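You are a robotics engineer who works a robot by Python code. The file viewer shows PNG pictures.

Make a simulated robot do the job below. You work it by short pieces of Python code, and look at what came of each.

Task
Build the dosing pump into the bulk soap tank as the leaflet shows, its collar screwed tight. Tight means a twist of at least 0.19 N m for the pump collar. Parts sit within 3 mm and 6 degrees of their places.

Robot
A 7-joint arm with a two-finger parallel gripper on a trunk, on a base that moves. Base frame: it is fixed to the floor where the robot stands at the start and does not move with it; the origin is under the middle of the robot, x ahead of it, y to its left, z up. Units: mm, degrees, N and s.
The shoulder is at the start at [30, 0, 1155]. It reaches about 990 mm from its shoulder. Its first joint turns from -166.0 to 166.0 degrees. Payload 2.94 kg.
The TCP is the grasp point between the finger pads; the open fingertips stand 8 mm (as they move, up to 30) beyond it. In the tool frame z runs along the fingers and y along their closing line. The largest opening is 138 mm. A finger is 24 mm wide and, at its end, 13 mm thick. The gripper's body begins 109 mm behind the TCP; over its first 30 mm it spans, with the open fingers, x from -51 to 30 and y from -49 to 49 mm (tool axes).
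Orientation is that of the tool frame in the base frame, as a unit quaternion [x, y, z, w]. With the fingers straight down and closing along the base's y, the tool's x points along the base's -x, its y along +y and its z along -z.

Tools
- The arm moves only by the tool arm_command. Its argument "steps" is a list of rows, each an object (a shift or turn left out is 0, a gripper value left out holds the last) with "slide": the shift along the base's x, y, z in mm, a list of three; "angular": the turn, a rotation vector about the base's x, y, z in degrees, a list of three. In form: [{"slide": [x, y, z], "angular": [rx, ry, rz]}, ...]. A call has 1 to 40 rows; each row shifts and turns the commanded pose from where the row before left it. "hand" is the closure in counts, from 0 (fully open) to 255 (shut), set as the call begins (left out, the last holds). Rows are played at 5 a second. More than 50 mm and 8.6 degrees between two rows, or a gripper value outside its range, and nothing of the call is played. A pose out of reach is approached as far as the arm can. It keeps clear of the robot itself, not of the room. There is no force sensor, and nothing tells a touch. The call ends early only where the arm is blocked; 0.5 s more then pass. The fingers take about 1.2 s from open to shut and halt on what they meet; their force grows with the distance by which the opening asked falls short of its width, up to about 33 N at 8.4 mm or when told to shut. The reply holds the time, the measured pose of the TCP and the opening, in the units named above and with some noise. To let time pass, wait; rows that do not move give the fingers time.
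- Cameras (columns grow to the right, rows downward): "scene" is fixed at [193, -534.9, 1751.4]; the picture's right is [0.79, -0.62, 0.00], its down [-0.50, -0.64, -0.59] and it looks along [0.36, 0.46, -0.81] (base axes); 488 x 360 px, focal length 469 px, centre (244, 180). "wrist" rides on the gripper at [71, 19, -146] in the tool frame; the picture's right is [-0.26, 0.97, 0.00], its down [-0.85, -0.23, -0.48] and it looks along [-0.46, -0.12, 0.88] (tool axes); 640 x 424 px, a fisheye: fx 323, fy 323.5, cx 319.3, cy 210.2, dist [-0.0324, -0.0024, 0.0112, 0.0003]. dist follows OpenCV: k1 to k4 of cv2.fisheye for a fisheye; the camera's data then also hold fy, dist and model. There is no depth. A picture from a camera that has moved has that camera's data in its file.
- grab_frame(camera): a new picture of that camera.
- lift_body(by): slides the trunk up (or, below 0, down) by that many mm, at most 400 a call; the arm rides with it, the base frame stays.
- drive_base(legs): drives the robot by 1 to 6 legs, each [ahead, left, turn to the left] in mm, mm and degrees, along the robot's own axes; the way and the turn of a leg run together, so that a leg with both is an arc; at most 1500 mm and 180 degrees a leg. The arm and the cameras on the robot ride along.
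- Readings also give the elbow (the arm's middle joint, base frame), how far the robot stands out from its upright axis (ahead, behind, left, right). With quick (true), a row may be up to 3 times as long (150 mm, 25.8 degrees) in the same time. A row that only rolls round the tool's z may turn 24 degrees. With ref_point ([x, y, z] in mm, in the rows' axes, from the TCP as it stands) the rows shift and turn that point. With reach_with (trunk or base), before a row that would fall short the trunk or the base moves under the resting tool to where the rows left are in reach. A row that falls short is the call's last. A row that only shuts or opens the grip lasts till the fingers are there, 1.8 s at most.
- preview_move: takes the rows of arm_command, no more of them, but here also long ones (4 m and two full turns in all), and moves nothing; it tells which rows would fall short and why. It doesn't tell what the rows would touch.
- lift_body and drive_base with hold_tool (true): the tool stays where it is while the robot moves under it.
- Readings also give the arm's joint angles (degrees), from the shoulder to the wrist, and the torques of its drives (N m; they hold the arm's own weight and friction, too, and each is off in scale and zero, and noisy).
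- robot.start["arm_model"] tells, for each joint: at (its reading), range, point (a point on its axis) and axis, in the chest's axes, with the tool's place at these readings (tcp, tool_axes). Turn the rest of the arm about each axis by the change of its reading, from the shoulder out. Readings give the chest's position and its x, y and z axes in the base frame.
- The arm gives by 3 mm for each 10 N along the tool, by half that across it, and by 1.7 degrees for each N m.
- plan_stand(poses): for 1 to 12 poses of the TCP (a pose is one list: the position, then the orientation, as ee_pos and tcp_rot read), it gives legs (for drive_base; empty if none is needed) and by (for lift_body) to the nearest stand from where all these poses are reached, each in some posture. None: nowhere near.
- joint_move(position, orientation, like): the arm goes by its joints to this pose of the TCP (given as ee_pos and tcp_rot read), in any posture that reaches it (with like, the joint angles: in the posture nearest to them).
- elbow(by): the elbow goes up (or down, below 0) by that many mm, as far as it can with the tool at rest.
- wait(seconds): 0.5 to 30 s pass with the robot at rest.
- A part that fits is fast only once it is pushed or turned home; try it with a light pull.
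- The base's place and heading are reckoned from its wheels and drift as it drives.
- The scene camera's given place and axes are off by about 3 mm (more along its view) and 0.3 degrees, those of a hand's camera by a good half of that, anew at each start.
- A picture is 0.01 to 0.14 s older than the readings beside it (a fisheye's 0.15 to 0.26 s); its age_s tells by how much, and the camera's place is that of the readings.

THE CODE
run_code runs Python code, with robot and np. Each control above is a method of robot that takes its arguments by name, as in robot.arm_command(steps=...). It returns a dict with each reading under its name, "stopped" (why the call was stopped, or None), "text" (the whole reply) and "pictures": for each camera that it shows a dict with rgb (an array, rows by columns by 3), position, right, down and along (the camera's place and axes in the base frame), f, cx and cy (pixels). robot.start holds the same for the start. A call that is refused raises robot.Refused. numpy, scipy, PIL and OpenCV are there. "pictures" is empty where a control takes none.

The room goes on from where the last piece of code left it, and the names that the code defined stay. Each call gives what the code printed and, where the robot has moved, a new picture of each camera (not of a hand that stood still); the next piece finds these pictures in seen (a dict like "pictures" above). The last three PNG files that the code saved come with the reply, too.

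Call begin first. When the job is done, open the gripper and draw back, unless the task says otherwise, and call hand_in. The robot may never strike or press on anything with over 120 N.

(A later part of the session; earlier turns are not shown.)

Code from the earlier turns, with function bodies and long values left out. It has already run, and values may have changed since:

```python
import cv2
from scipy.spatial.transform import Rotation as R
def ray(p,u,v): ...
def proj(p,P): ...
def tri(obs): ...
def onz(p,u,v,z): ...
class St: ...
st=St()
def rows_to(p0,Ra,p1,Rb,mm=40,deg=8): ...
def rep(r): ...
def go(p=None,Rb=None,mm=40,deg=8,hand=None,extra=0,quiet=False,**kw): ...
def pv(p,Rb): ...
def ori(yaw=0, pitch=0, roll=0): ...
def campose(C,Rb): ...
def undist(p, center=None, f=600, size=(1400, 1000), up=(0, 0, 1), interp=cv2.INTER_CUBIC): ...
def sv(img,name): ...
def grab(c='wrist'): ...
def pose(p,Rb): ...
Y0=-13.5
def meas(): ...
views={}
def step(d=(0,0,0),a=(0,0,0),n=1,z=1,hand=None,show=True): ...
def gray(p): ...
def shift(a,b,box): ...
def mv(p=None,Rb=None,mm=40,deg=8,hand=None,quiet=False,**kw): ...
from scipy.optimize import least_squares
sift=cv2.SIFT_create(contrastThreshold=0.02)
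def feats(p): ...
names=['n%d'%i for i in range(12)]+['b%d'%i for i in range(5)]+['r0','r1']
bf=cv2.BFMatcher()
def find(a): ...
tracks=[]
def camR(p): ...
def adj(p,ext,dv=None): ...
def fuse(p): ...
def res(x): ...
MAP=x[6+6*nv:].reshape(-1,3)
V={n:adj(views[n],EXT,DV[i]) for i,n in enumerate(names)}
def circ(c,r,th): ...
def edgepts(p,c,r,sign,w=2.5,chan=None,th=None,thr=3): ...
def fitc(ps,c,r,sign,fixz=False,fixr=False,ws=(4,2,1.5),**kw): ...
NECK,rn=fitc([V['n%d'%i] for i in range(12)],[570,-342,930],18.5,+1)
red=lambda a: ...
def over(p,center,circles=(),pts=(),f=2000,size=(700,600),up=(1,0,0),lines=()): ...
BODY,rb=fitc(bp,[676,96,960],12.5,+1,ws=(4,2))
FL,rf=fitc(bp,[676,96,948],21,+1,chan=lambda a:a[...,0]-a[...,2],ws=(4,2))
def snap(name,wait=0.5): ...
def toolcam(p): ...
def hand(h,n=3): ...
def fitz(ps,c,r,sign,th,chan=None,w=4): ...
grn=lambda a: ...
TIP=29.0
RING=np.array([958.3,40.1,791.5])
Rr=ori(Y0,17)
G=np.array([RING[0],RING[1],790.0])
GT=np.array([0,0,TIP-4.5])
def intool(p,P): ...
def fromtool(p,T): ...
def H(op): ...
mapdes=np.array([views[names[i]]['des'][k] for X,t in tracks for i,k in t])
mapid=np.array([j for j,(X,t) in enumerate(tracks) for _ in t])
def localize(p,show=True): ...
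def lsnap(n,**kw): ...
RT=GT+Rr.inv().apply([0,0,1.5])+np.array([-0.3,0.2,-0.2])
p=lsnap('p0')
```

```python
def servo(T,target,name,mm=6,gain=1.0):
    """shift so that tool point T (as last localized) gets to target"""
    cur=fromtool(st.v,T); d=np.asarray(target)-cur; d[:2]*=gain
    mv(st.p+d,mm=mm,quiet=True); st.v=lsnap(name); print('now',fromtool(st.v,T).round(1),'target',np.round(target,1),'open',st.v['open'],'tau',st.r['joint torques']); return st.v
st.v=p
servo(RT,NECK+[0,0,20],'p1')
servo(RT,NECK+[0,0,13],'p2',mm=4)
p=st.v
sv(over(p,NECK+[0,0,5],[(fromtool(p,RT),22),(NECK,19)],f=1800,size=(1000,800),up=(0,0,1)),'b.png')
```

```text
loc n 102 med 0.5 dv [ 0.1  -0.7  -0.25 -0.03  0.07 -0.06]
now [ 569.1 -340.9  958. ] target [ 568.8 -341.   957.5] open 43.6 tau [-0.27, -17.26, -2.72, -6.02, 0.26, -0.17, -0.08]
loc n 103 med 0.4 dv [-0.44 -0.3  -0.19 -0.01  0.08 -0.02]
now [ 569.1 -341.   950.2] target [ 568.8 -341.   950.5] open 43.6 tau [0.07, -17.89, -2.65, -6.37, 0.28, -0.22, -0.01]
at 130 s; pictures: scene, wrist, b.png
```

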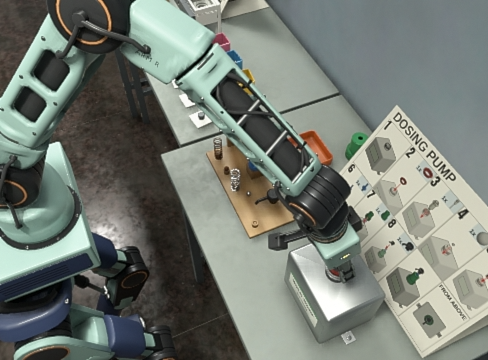

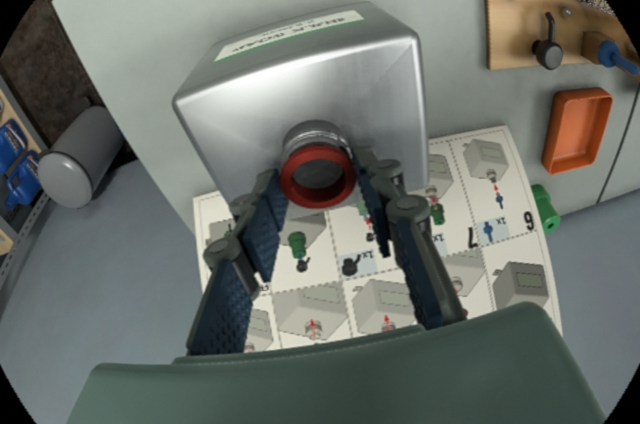

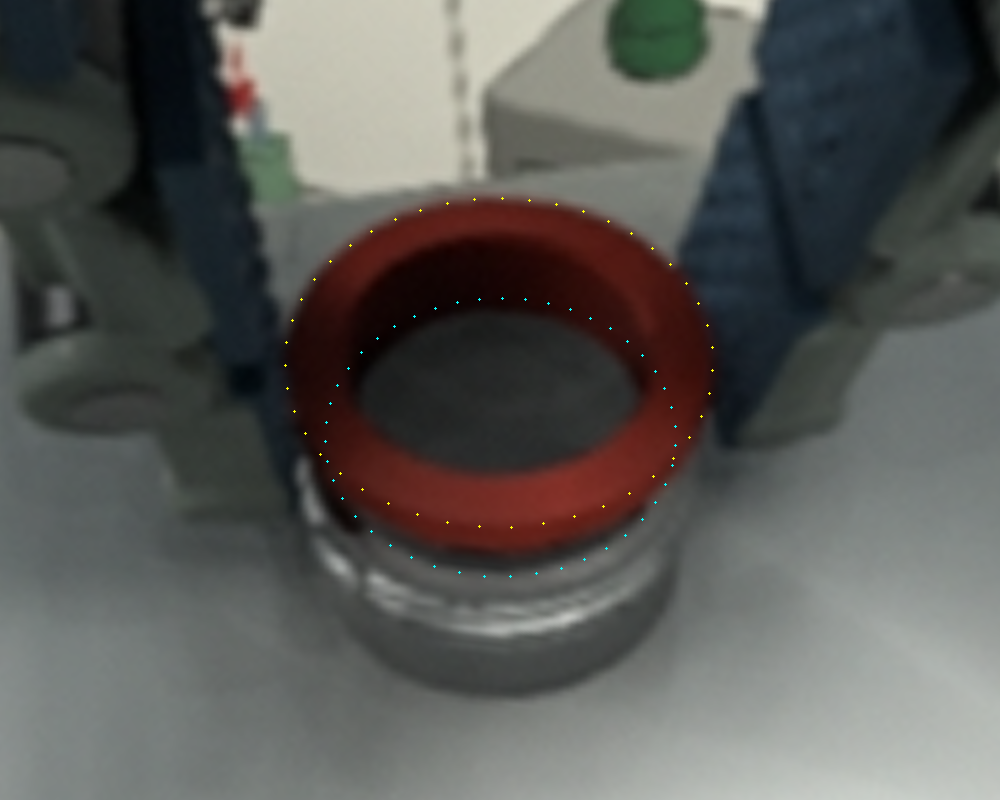

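```python
servo(RT,NECK+[0,0,8.5],'p3',mm=2)
servo(RT,NECK+[0,0,5.5],'p4',mm=1.5)
sv(np.hstack([over(V[n],NECK+[0,0,5],[(fromtool(V[n],RT),22),(NECK,19)],f=1800,size=(700,700),up=(0,0,1)) for n in ('p3','p4')]),'b.png')
```

```text
loc n 106 med 0.54 dv [ 0.58  0.19 -0.32  0.06  0.05  0.04]
now [ 568.7 -341.7  946.6] target [ 568.8 -341.   946. ] open 43.6 tau [0.24, -16.25, -2.9, -5.03, 0.09, -0.11, -0.09]
loc n 107 med 0.54 dv [-0.7  -0.21  0.04  0.08  0.02 -0.02]
now [ 569.1 -341.   943. ] target [ 568.8 -341.   943. ] open 43.6 tau [0.4, -16.15, -3.01, -4.25, -0.11, 0.24, 0.03]
at 133 s; pictures: scene, wrist, b.png
```

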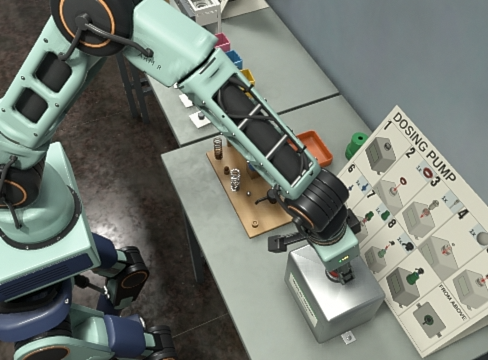

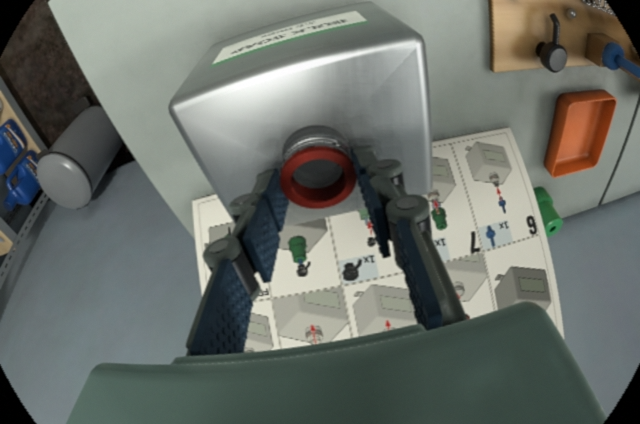

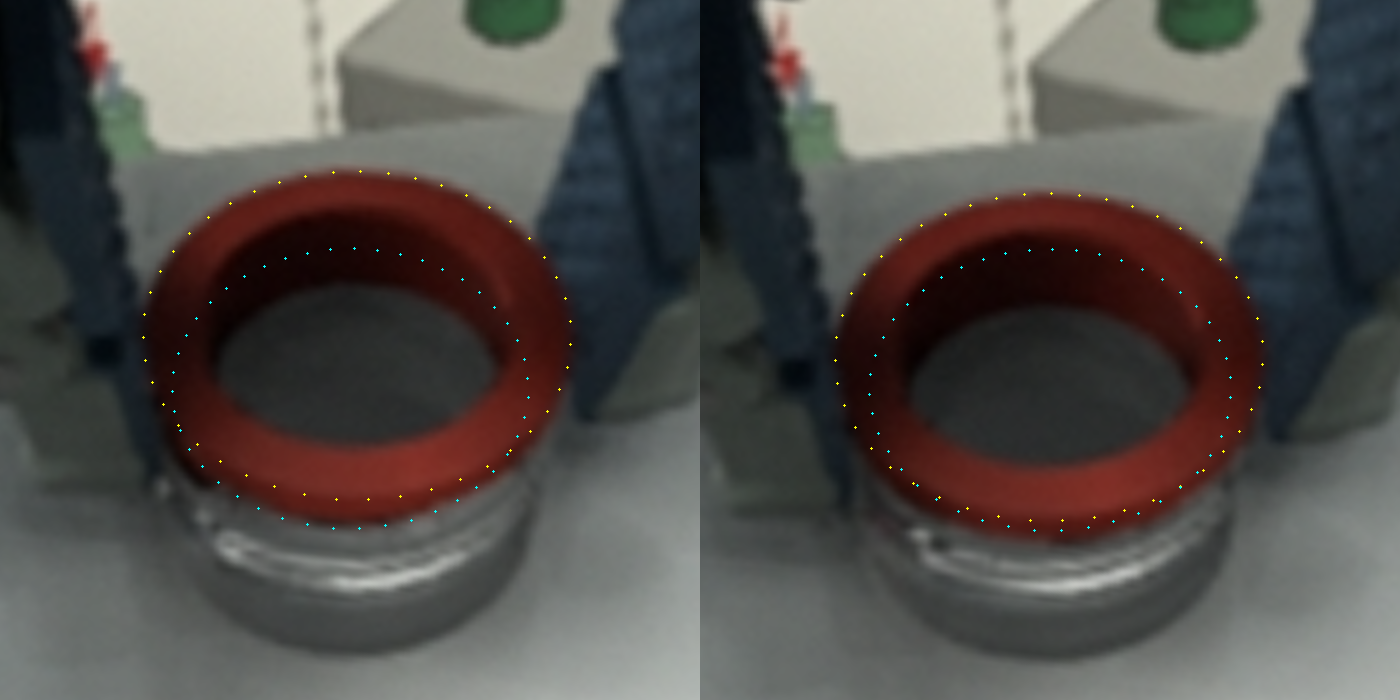

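```python
servo(RT,NECK+[0,0,3.5],'p5',mm=1)
hand(H(60),4)
mv(st.p+[-5,0,30],mm=10)
p=lsnap('p6')
mv([540,-330,985],ori(Y0,35),mm=20); q=lsnap('p7')
mv([575,-342,1000],ori(Y0,0),mm=20); q2=lsnap('p8')
c,_=fitc([p,q,q2],NECK+[0,0,3],22,-1,chan=red,th=np.arange(-100,70,5),ws=(3,2))
sv(np.hstack([over(V[n],NECK+[0,0,5],[(NECK+[0,0,3],22)],f=1800,size=(520,600),up=(0,0,1)) for n in ('p6','p7','p8')]),'b.png')
```

```text
loc n 102 med 0.51 dv [-0.4  -0.28  0.3   0.05 -0.04  0.01]
now [ 568.8 -341.   942.4] target [ 568.8 -341.   941. ] open 43.6 tau [0.78, -14.19, -2.81, -3.06, -0.33, 0.16, -0.08]
hand 144 opening 60.1 [559.7, -339.0, 962.7]
t 136.8 pos [554.5, -338.6, 990.2] err [-1.6  0.9 -1. ] rot err [-0.01 -0.14  0.26] open 60.1 stop None
loc n 126 med 0.48 dv [-0.58 -0.2   0.27 -0.02  0.01 -0.03]
t 138.4 pos [539.1, -328.6, 983.1] err [-0.9  1.4 -1.9] rot err [-0.47 -0.24 -0.01] open 60.1 stop None
loc n 113 med 0.5 dv [-0.43 -0.03  0.84 -0.08 -0.06  0.02]
t 140.6 pos [574.5, -341.3, 999.2] err [-0.5  0.7 -0.8] rot err [ 0.1  -0.13  0.06] open 60.1 stop None
loc n 150 med 0.38 dv [-0.25  0.04  0.19  0.05  0.07  0.02]
c [ 568.68 -341.09  940.89] d 43.99 n 102 mad 0.1
at 141 s; pictures: scene, wrist, b.png
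```

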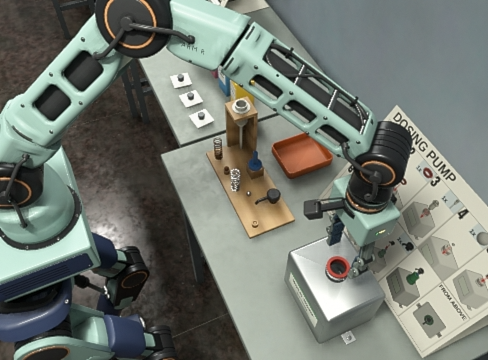

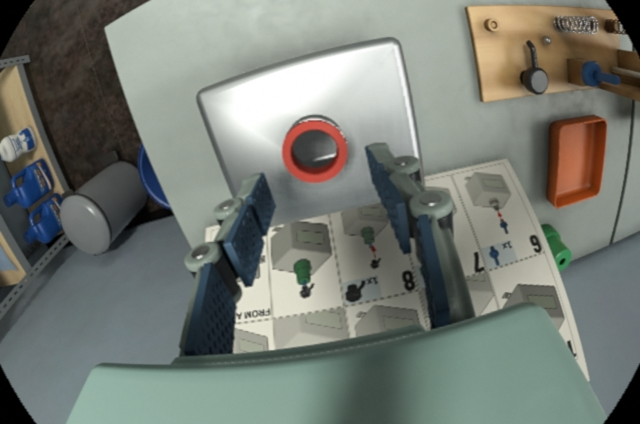

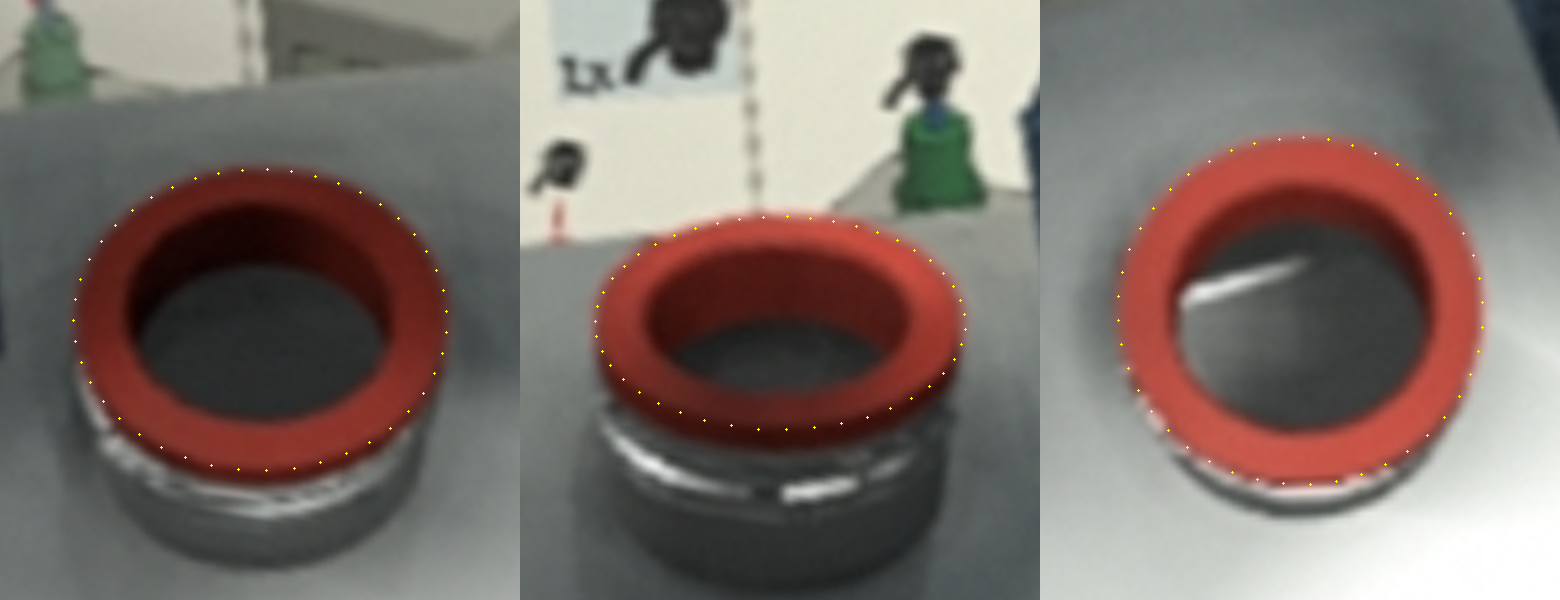

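```python
RINGZ=940.9
Rv=ori(Y0)
mv([590,-250,1050],Rv,hand=H(55))
mv([676.2,96.4,1030],Rv)
mv([676.2,96.4,1003],Rv,mm=10)
p=lsnap('q0'); print(p['ee'])
c1,_=fitc([p],BODY,12.3,+1,ws=(4,2),fixz=True)
c2,_=fitc([p],FL,21.9,+1,chan=lambda a:a[...,0]-a[...,2],ws=(3,2),fixz=True,th=np.arange(30,300,5))
sv(np.hstack([over(p,BODY,[(BODY,12.3),(FL,21.9)],f=1500,size=(700,900),up=(0,0,1)),over(V['b4'],[676,96,870],lines=[([676.2,96.4,960],[676.2,96.4,789])],pts=[[676.2,96.4,z] for z in (900,880,820,800,790)],f=1500,size=(700,900),up=(0,0,1))]),'b.png')
```

```text
t 142.2 pos [589.6, -249.7, 1049.6] err [-0.4  0.3 -0.4] rot err [-0.13 -0.1   0.06] open 54.7 stop None
t 144.5 pos [673.6, 97.8, 1030.6] err [-2.6  1.4  0.6] rot err [-0.25 -0.2   0.06] open 54.7 stop None
t 145.4 pos [674.9, 98.8, 1002.3] err [-1.3  2.4 -0.7] rot err [-0.13 -0.1   0.06] open 54.7 stop None
loc n 81 med 0.31 dv [-0.09  0.    0.63 -0.03 -0.02 -0.03]
[ 675.1611308    97.74967742 1001.97636099]
c [676.58  95.94 959.21] d 25.57 n 60 mad 0.12
c [676.36  96.23 947.75] d 43.41 n 54 mad 0.09
at 146 s; pictures: scene, wrist, b.png
```

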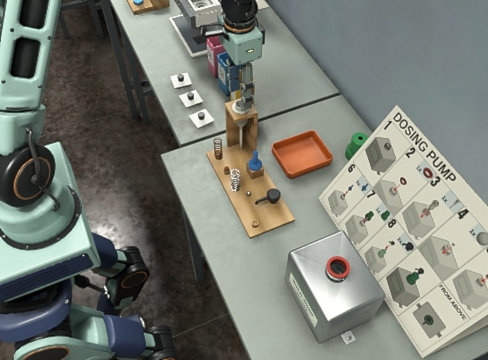

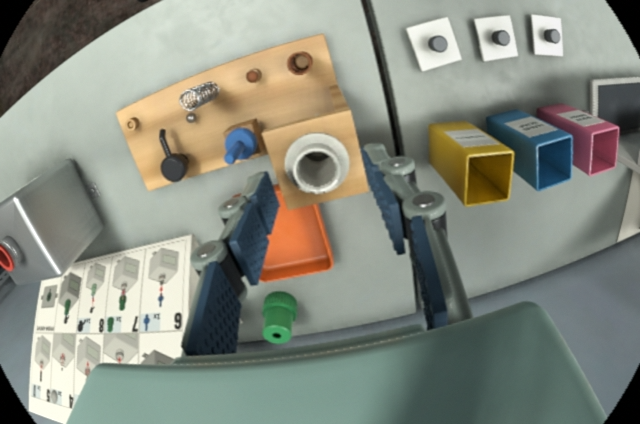

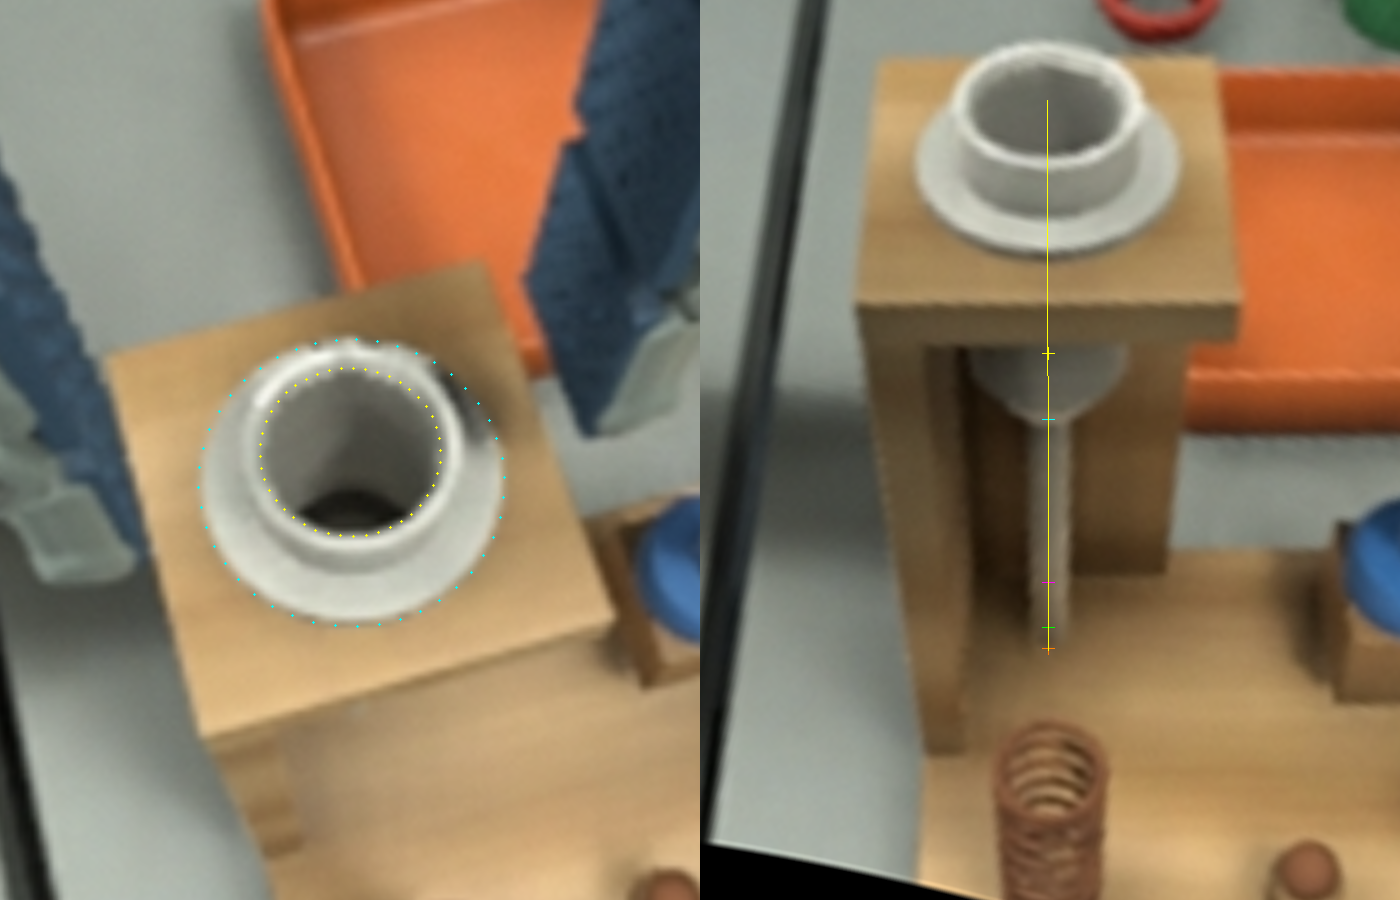

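```python
st.v=p; BODY=np.array([676.35,96.25,959.2])
Z=np.zeros(3)
servo(Z,[BODY[0],BODY[1],988],'q1',mm=6)
servo(Z,[BODY[0],BODY[1],979.3],'q2',mm=4)
hand(H(36),2); hand(H(23),4)
p=lsnap('q3'); print(p['ee'],st.r['joint torques'])
BT=intool(p,BODY); print('body top in tool',BT)
mv(st.p+[0,0,15],mm=4)
p=lsnap('q4'); print(p['ee'],p['open'],st.r['joint torques'])
sv(np.hstack([over(V[n],fromtool(V[n],BT),[(fromtool(V[n],BT),12.5),(fromtool(V[n],BT)-[0,0,11.5],21.9)],f=1500,size=(700,700),up=(0,0,1)) for n in ('q3','q4')]),'b.png')
```

```text
loc n 76 med 0.43 dv [-0.57  0.05 -0.15  0.03  0.06 -0.01]
now [676.9  95.7 989. ] target [676.4  96.2 988. ] open 54.7 tau [0.06, -17.73, -2.87, -6.06, -0.04, 0.01, -0.01]
loc n 81 med 0.28 dv [ 0.09  0.2  -0.3   0.06 -0.   -0.04]
now [677.2  96.2 979.5] target [676.4  96.2 979.3] open 54.7 tau [-0.17, -17.94, -3.12, -6.01, 0.0, 0.0, -0.13]
hand 189 opening 36.1 [676.8, 95.6, 979.7]
hand 213 opening 29.9 [676.8, 95.6, 979.6]
loc n 78 med 0.24 dv [ 0.18  0.24 -0.26  0.06  0.   -0.04]
[677.2952361   96.23042857 979.58970972] [0.07, -17.55, -2.91, -5.58, -0.05, 0.02, -0.09]
body top in tool [ 0.98530623 -0.19817734 20.38685886]
t 152.3 pos [677.5, 96.2, 995.2] err [0.7 0.7 0.8] rot err [-0.14 -0.21  0.17] open 29.9 stop None
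loc n 80 med 0.3 dv [ 0.1   0.74 -0.25  0.15 -0.08 -0.12]
[677.01687928  96.18908291 994.87699629] 29.9 [-0.09, -16.98, -2.71, -6.31, 0.0, -0.01, -0.11]
at 153 s; pictures: scene, wrist, b.png
```

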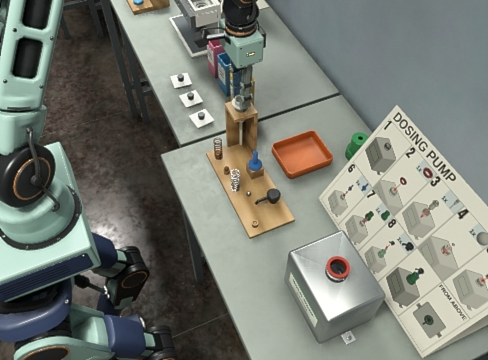

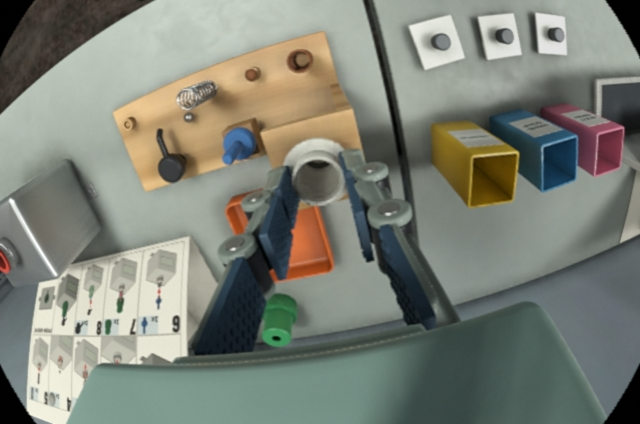

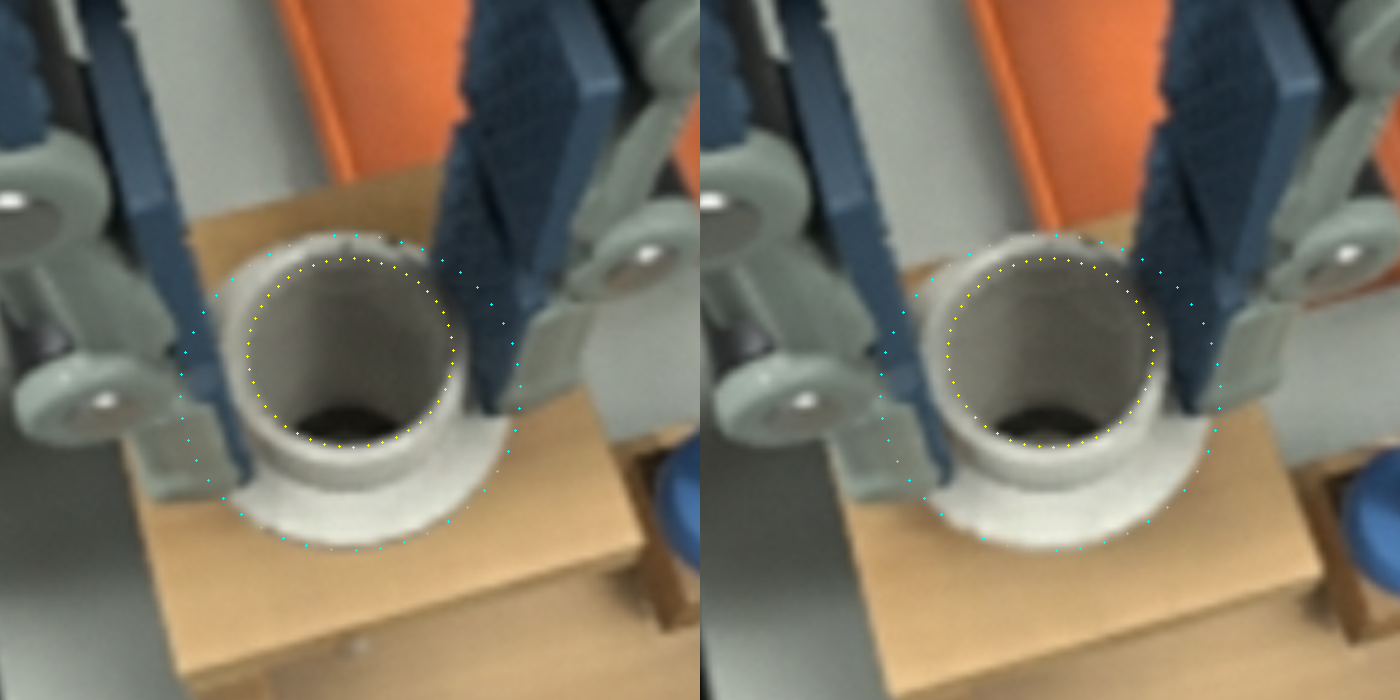

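```python
mv(st.p+[0,0,55],mm=7)
mv(st.p+[0,0,115],mm=14)
p=lsnap('q5'); print(p['ee'],p['open'],st.r['joint angles'])
s=grab('scene')
ax=(fromtool(p,BT),fromtool(p,BT+[0,0,166]))
sv(np.hstack([over(p,fromtool(p,BT+[0,0,80]),lines=[ax],f=1500,size=(700,800),up=(0,0,1)),over(s,fromtool(p,BT+[0,0,80]),lines=[ax],f=2500,size=(700,800),up=(0,0,1))]),'b.png')
```

```text
t 154.9 pos [676.7, 97.1, 1048.9] err [-0.1  1.6 -0.5] rot err [-0.24 -0.09  0.17] open 29.9 stop None
t 157.2 pos [675.8, 95.9, 1163.8] err [-1.   0.4 -0.6] rot err [-0.24 -0.09  0.17] open 29.9 stop None
loc n 61 med 0.42 dv [ 0.16  0.25  0.14  0.02 -0.05 -0.02]
[ 676.46521913   95.66831113 1164.40352994] 29.9 [-38.8, 21.6, -28.4, 83.6, 10.2, 77.3, 9.8]
at 158 s; pictures: scene, wrist, b.png
```

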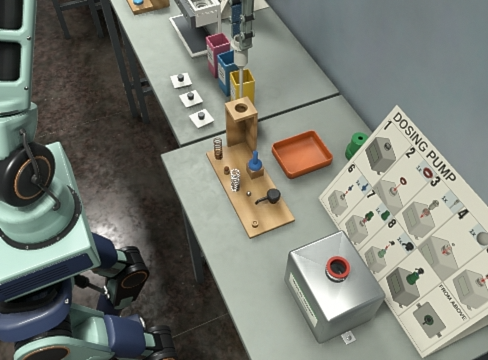

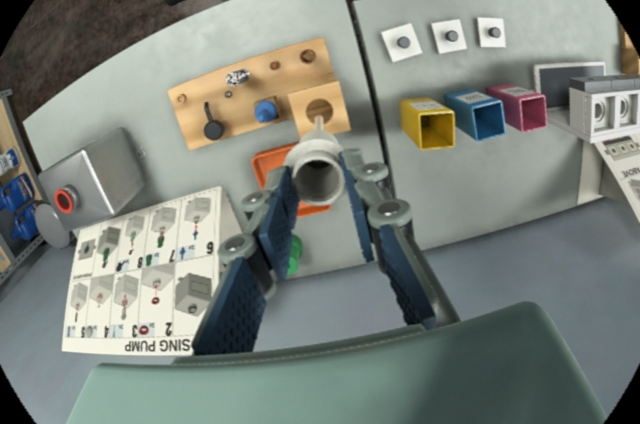

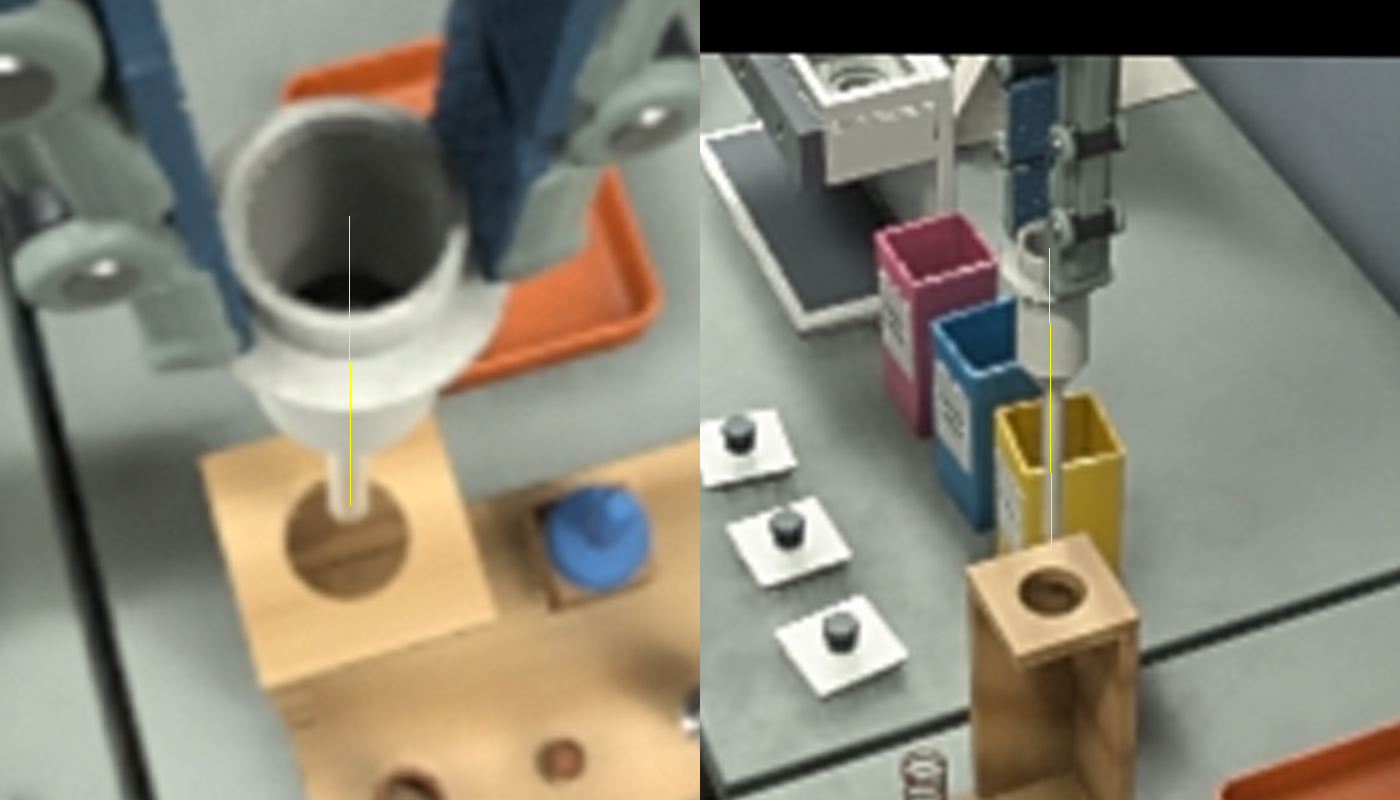

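```python
AX=np.array([568.7,-341.05,0])
def ax(z): return np.array([AX[0],AX[1],z])
BT=np.array([1.0,0.2,20.4])
mv(ax(1164)+[1,0,0],mm=30)
st.v=lsnap('q6')
servo(BT,ax(1115),'q7',mm=10)
p=st.v
sv(over(p,ax(980),[(ax(RINGZ),15.3)],lines=[(fromtool(p,BT),fromtool(p,BT+[0,0,166]))],f=1500,size=(800,800),up=(0,0,1)),'b.png')
```

```text
t 161.3 pos [567.9, -339.2, 1165.1] err [-1.8  1.9  1.1] rot err [-0.24 -0.09  0.17] open 29.9 stop None
loc n 87 med 0.32 dv [ 0.39 -0.08  0.6   0.04 -0.04 -0.04]
loc n 116 med 0.38 dv [ 0.34  0.09 -0.56  0.03 -0.02 -0.13]
now [ 569.6 -340.9 1114.7] target [ 568.7 -341.  1115. ] open 29.9 tau [0.14, -19.05, -3.56, -6.7, -0.04, 0.01, -0.1]
at 163 s; pictures: scene, wrist, b.png
```

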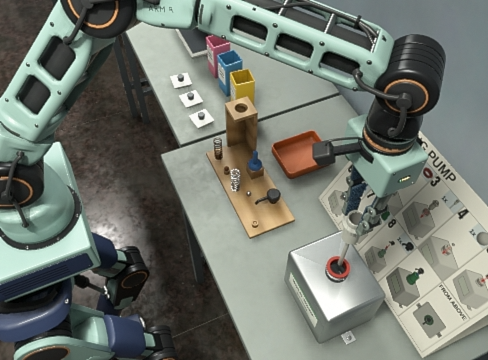

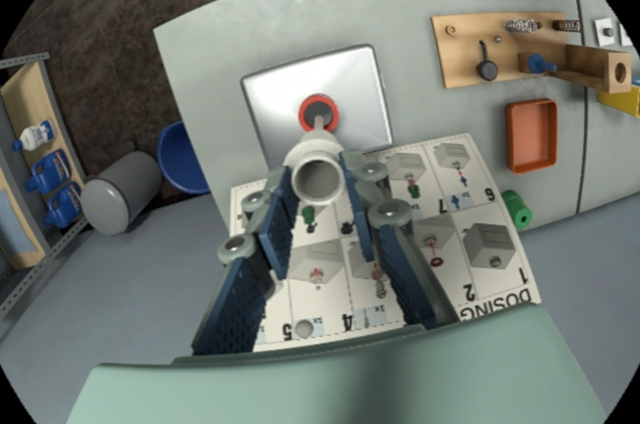

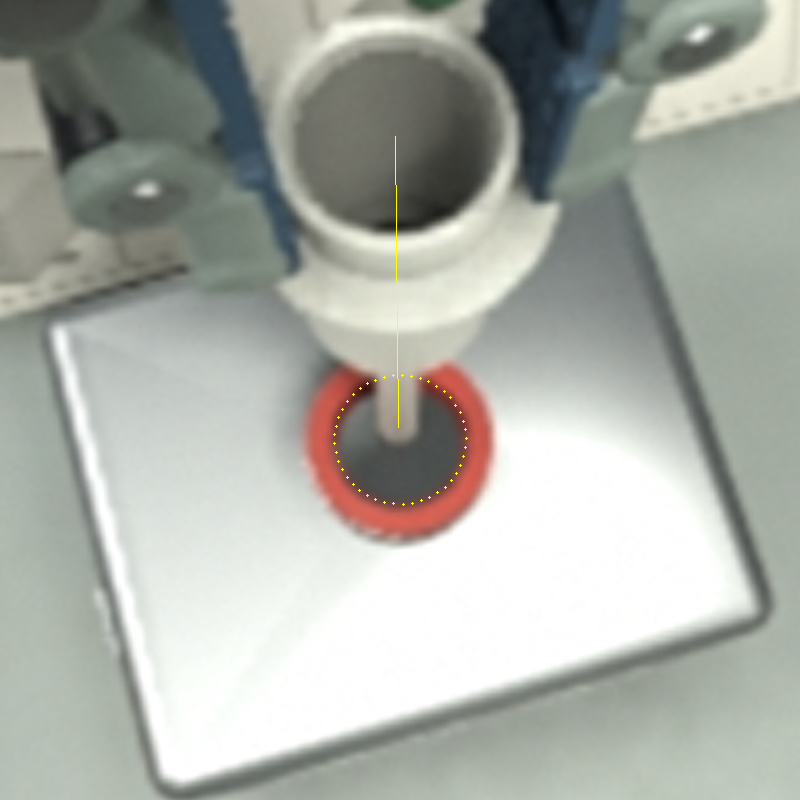

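```python
servo(BT,ax(1060),'q8',mm=10)
servo(BT,ax(1022),'q9',mm=8)
servo(BT,ax(1005),'q10',mm=4)
servo(BT,ax(990),'q11',mm=3)
sv(np.hstack([over(V[n],ax(960),[(ax(RINGZ),22),(fromtool(V[n],BT),12.5)],f=1500,size=(520,700),up=(0,0,1)) for n in ('q9','q10','q11')]),'b.png')
```

```text
loc n 135 med 0.37 dv [ 0.21 -0.08  0.21  0.08 -0.02 -0.04]
now [ 569.4 -340.4 1059.9] target [ 568.7 -341.  1060. ] open 29.9 tau [-0.12, -18.87, -4.15, -7.26, 0.03, 0.02, -0.02]
loc n 165 med 0.4 dv [-0.59 -0.11  0.11  0.11  0.07 -0.08]
now [ 569.  -342.1 1022.1] target [ 568.7 -341.  1022. ] open 29.9 tau [0.03, -19.39, -4.13, -6.72, 0.03, 0.06, -0.09]
loc n 144 med 0.44 dv [ 0.31 -0.21  0.15  0.06 -0.04 -0.08]
now [ 568.2 -340.5 1004.4] target [ 568.7 -341.  1005. ] open 29.9 tau [-0.21, -19.14, -4.27, -6.48, -0.01, 0.02, -0.08]
loc n 149 med 0.47 dv [ 0.59  0.6   0.43  0.05 -0.   -0.02]
now [ 569.  -341.   990.5] target [ 568.7 -341.   990. ] open 29.9 tau [-0.16, -19.63, -4.03, -6.44, -0.03, 0.01, -0.09]
at 171 s; pictures: scene, wrist, b.png
```

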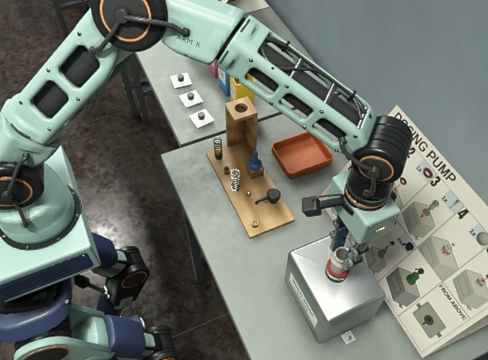

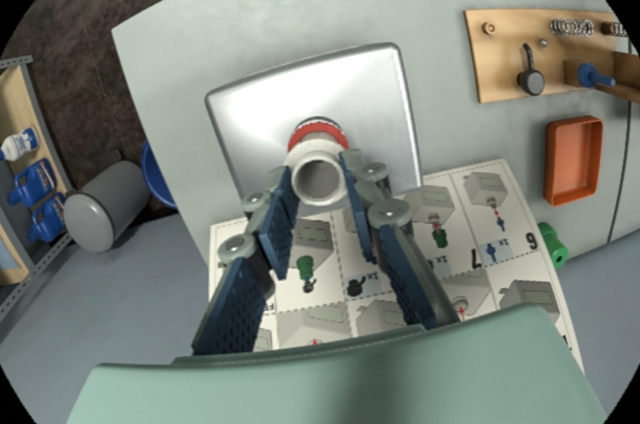

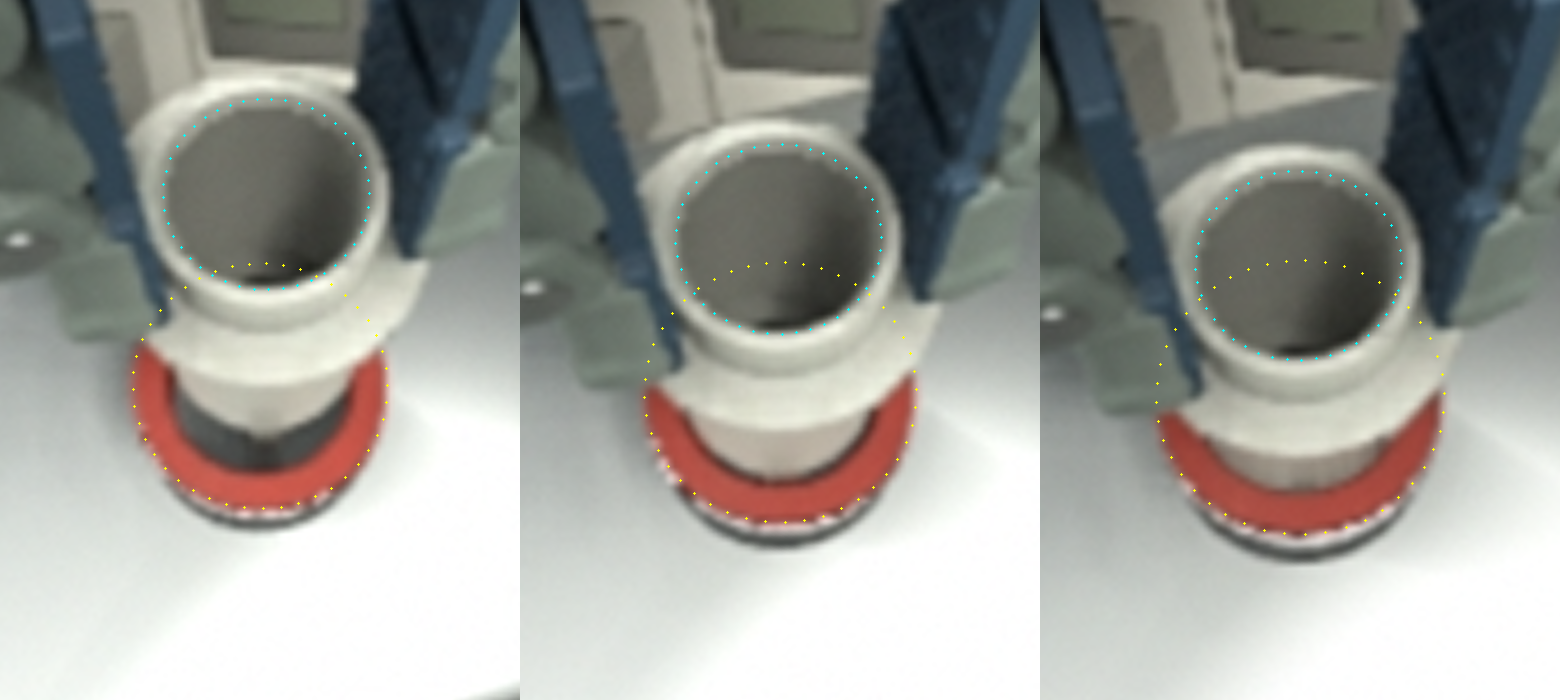

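```python
servo(BT,ax(972),'q12',mm=3)
servo(BT,ax(960),'q13',mm=3)
servo(BT,ax(956.5),'q14',mm=1.5)
servo(BT,ax(954),'q15',mm=1.2)
sv(np.hstack([over(V[n],ax(950),[(ax(RINGZ),22),(fromtool(V[n],BT),12.5)],f=1500,size=(520,700),up=(0,0,1)) for n in ('q13','q14','q15')]),'b.png')
```

```text
loc n 144 med 0.45 dv [ 0.3  -0.49  0.13  0.06  0.02 -0.06]
now [ 568.7 -341.7  972.5] target [ 568.7 -341.   972. ] open 29.9 tau [-0.01, -19.94, -4.21, -6.38, -0.01, 0.03, -0.08]
loc n 130 med 0.52 dv [-0.46  0.08  0.36  0.07  0.05 -0.04]
now [ 568.7 -340.4  960.1] target [ 568.7 -341.   960. ] open 29.9 tau [-0.6, -20.24, -3.85, -6.44, -0.01, 0.1, -0.11]
loc n 122 med 0.42 dv [ 0.56 -0.61 -0.51  0.06  0.02 -0.09]
now [ 568.2 -341.2  956.6] target [ 568.7 -341.   956.5] open 29.9 tau [-0.24, -20.17, -4.2, -6.19, -0.08, 0.04, -0.06]
loc n 126 med 0.4 dv [-0.33  0.13  0.21  0.05 -0.02 -0.06]
now [ 569.3 -341.4  954.8] target [ 568.7 -341.   954. ] open 29.9 tau [-0.45, -18.62, -3.72, -5.38, -0.05, 0.04, -0.06]
at 178 s; pictures: scene, wrist, b.png
```

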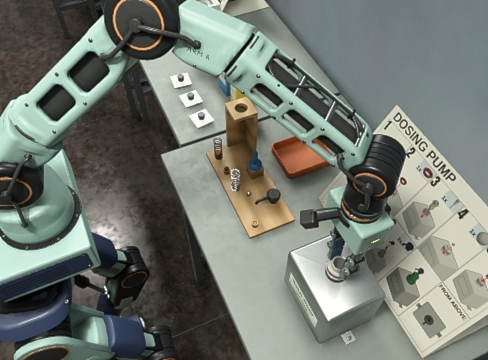

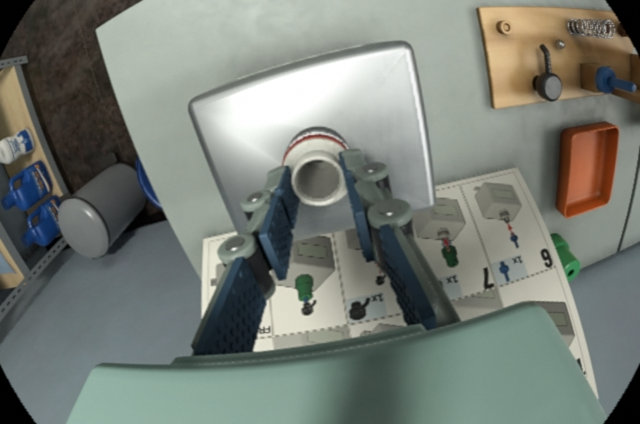

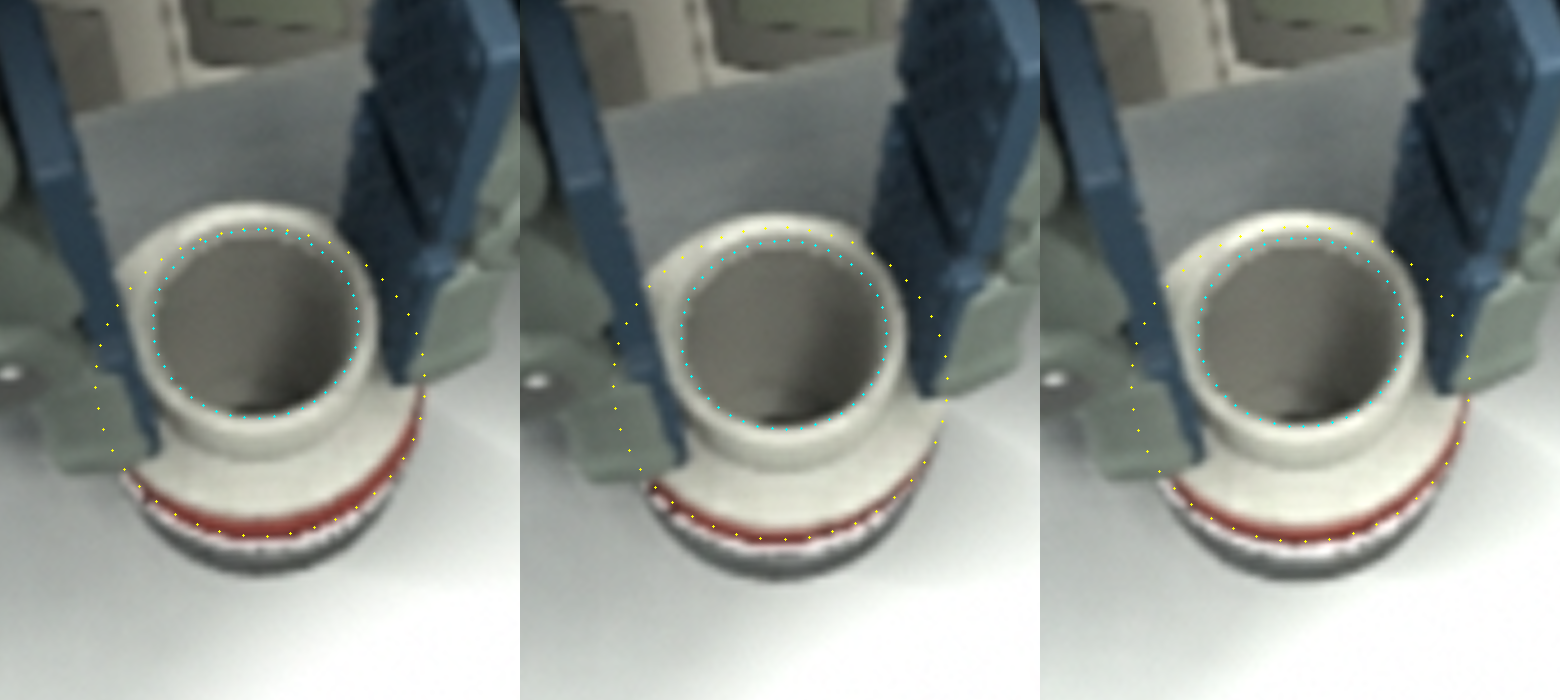

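```python
servo(BT,ax(953.8),'q16',mm=1.2)
hand(H(55),4)
mv(st.p+[0,0,30],mm=10); a=lsnap('q17')
mv([530,-330,1005],ori(Y0,35),mm=20); b=lsnap('q18')
c,_=fitc([a,b],ax(955),12.5,+1,ws=(2,1.5))
sv(np.hstack([over(V[n],ax(950),[(ax(RINGZ),22),(ax(955),12.5)],f=1800,size=(700,700),up=(0,0,1)) for n in ('q17','q18')]),'b.png')
mv([540,-200,1020],ori(Y0,10),mm=30)
mv([590,-40,930],ori(Y0,0),mm=30); snap('s0')
```

```text
loc n 129 med 0.41 dv [-0.34  0.15  0.27  0.03 -0.01 -0.07]
now [ 569.3 -341.4  954.8] target [ 568.7 -341.   953.8] open 29.9 tau [-0.41, -17.25, -3.46, -5.11, 0.04, -0.06, -0.16]
hand 153 opening 55.3 [570.4, -340.7, 972.4]
t 181.6 pos [570.4, -340.9, 1002.8] err [1.6 1.4 0.8] rot err [-0.24 -0.09  0.17] open 55.3 stop None
loc n 143 med 0.36 dv [-0.74 -0.25  0.27  0.03  0.11 -0.09]
t 183.6 pos [531.1, -329.3, 1005.9] err [1.1 0.7 0.9] rot err [-0.18 -0.28 -0.16] open 55.3 stop None
loc n 126 med 0.45 dv [ 0.56 -0.18 -0.11 -0.01 -0.04 -0.03]
c [ 569.88 -341.29  955.42] d 25.59 n 120 mad 0.12
t 185.8 pos [541.2, -196.4, 1021.7] err [1.2 3.6 1.7] rot err [-0.13 -0.27  0.12] open 55.3 stop None
t 187.8 pos [590.6, -39.5, 930.7] err [0.6 0.5 0.7] rot err [-0.23  0.03  0.17] open 55.3 stop None
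at 188 s; pictures: scene, wrist, b.png
```

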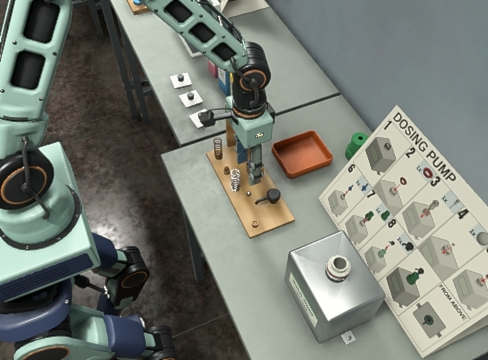

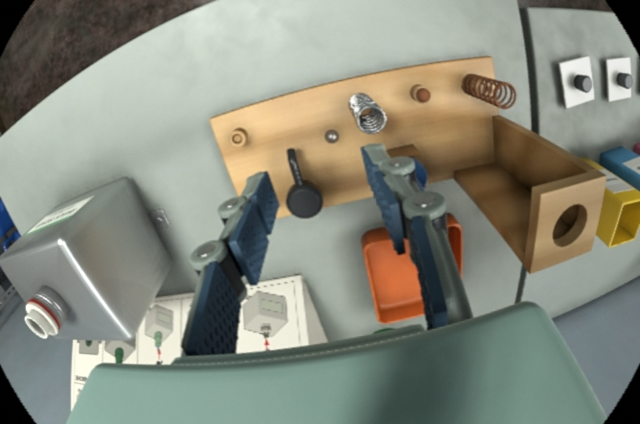

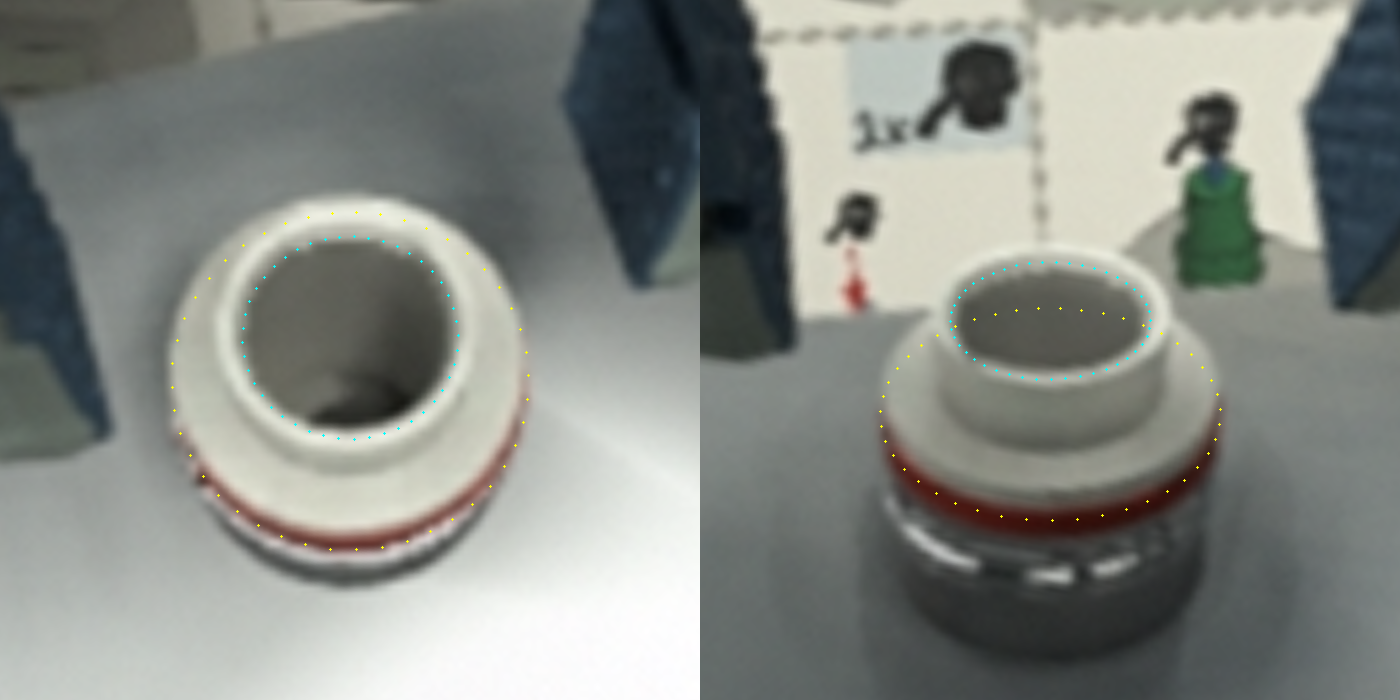

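```python
V['s0']=localize(V['s0'])
mv([592,-28,930],ori(Y0+45)); lsnap('s1')
mv([592,-28,930],ori(Y0+90)); lsnap('s2')
mv([560,-60,915],ori(Y0+45,25),mm=20); lsnap('s3')
mv([545,-10,915],ori(Y0,25),mm=20); lsnap('s4')
for n in ('s0','s1','s2','s3','s4'):
    V[n+'u']=undist(V[n],[612,-15,815],f=1300,size=(800,640),up=(0.97,-0.23,0) if n in('s0','s1','s2') else (0,0,1))
sv(np.vstack([np.hstack([V[n+'u']['rgb'] for n in ('s1','s2')]),np.hstack([V[n+'u']['rgb'] for n in ('s3','s4')])]),'b.png')
```

```text
loc n 18 med 0.8 dv [ 0.21 -0.14 -0.26  0.03  0.02 -0.03]
t 189.8 pos [591.7, -26.2, 930.3] err [-0.3  1.8  0.3] rot err [-0.3  -0.2   0.44] open 55.3 stop None
loc n 87 med 0.51 dv [ 0.15  0.25  0.37 -0.02 -0.07 -0.04]
t 192.0 pos [592.2, -25.6, 931.1] err [0.2 2.4 1.1] rot err [0.09 0.07 0.43] open 55.3 stop None
loc n 46 med 0.4 dv [ 0.   -0.19  0.25  0.01 -0.07 -0.09]
t 194.2 pos [560.0, -57.6, 916.9] err [0.  2.4 1.9] rot err [-0.08 -0.61  0.19] open 55.3 stop None
loc n 84 med 0.47 dv [-0.32 -0.76 -0.    0.08 -0.01  0.03]
t 196.1 pos [548.7, -20.2, 916.1] err [  3.7 -10.2   1.1] rot err [-0.26  0.19 10.5 ] open 55.3 stop None
loc n 50 med 0.42 dv [ 0.28 -0.26  0.26  0.03 -0.02 -0.04]
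at 197 s; pictures: scene, wrist, b.png
```

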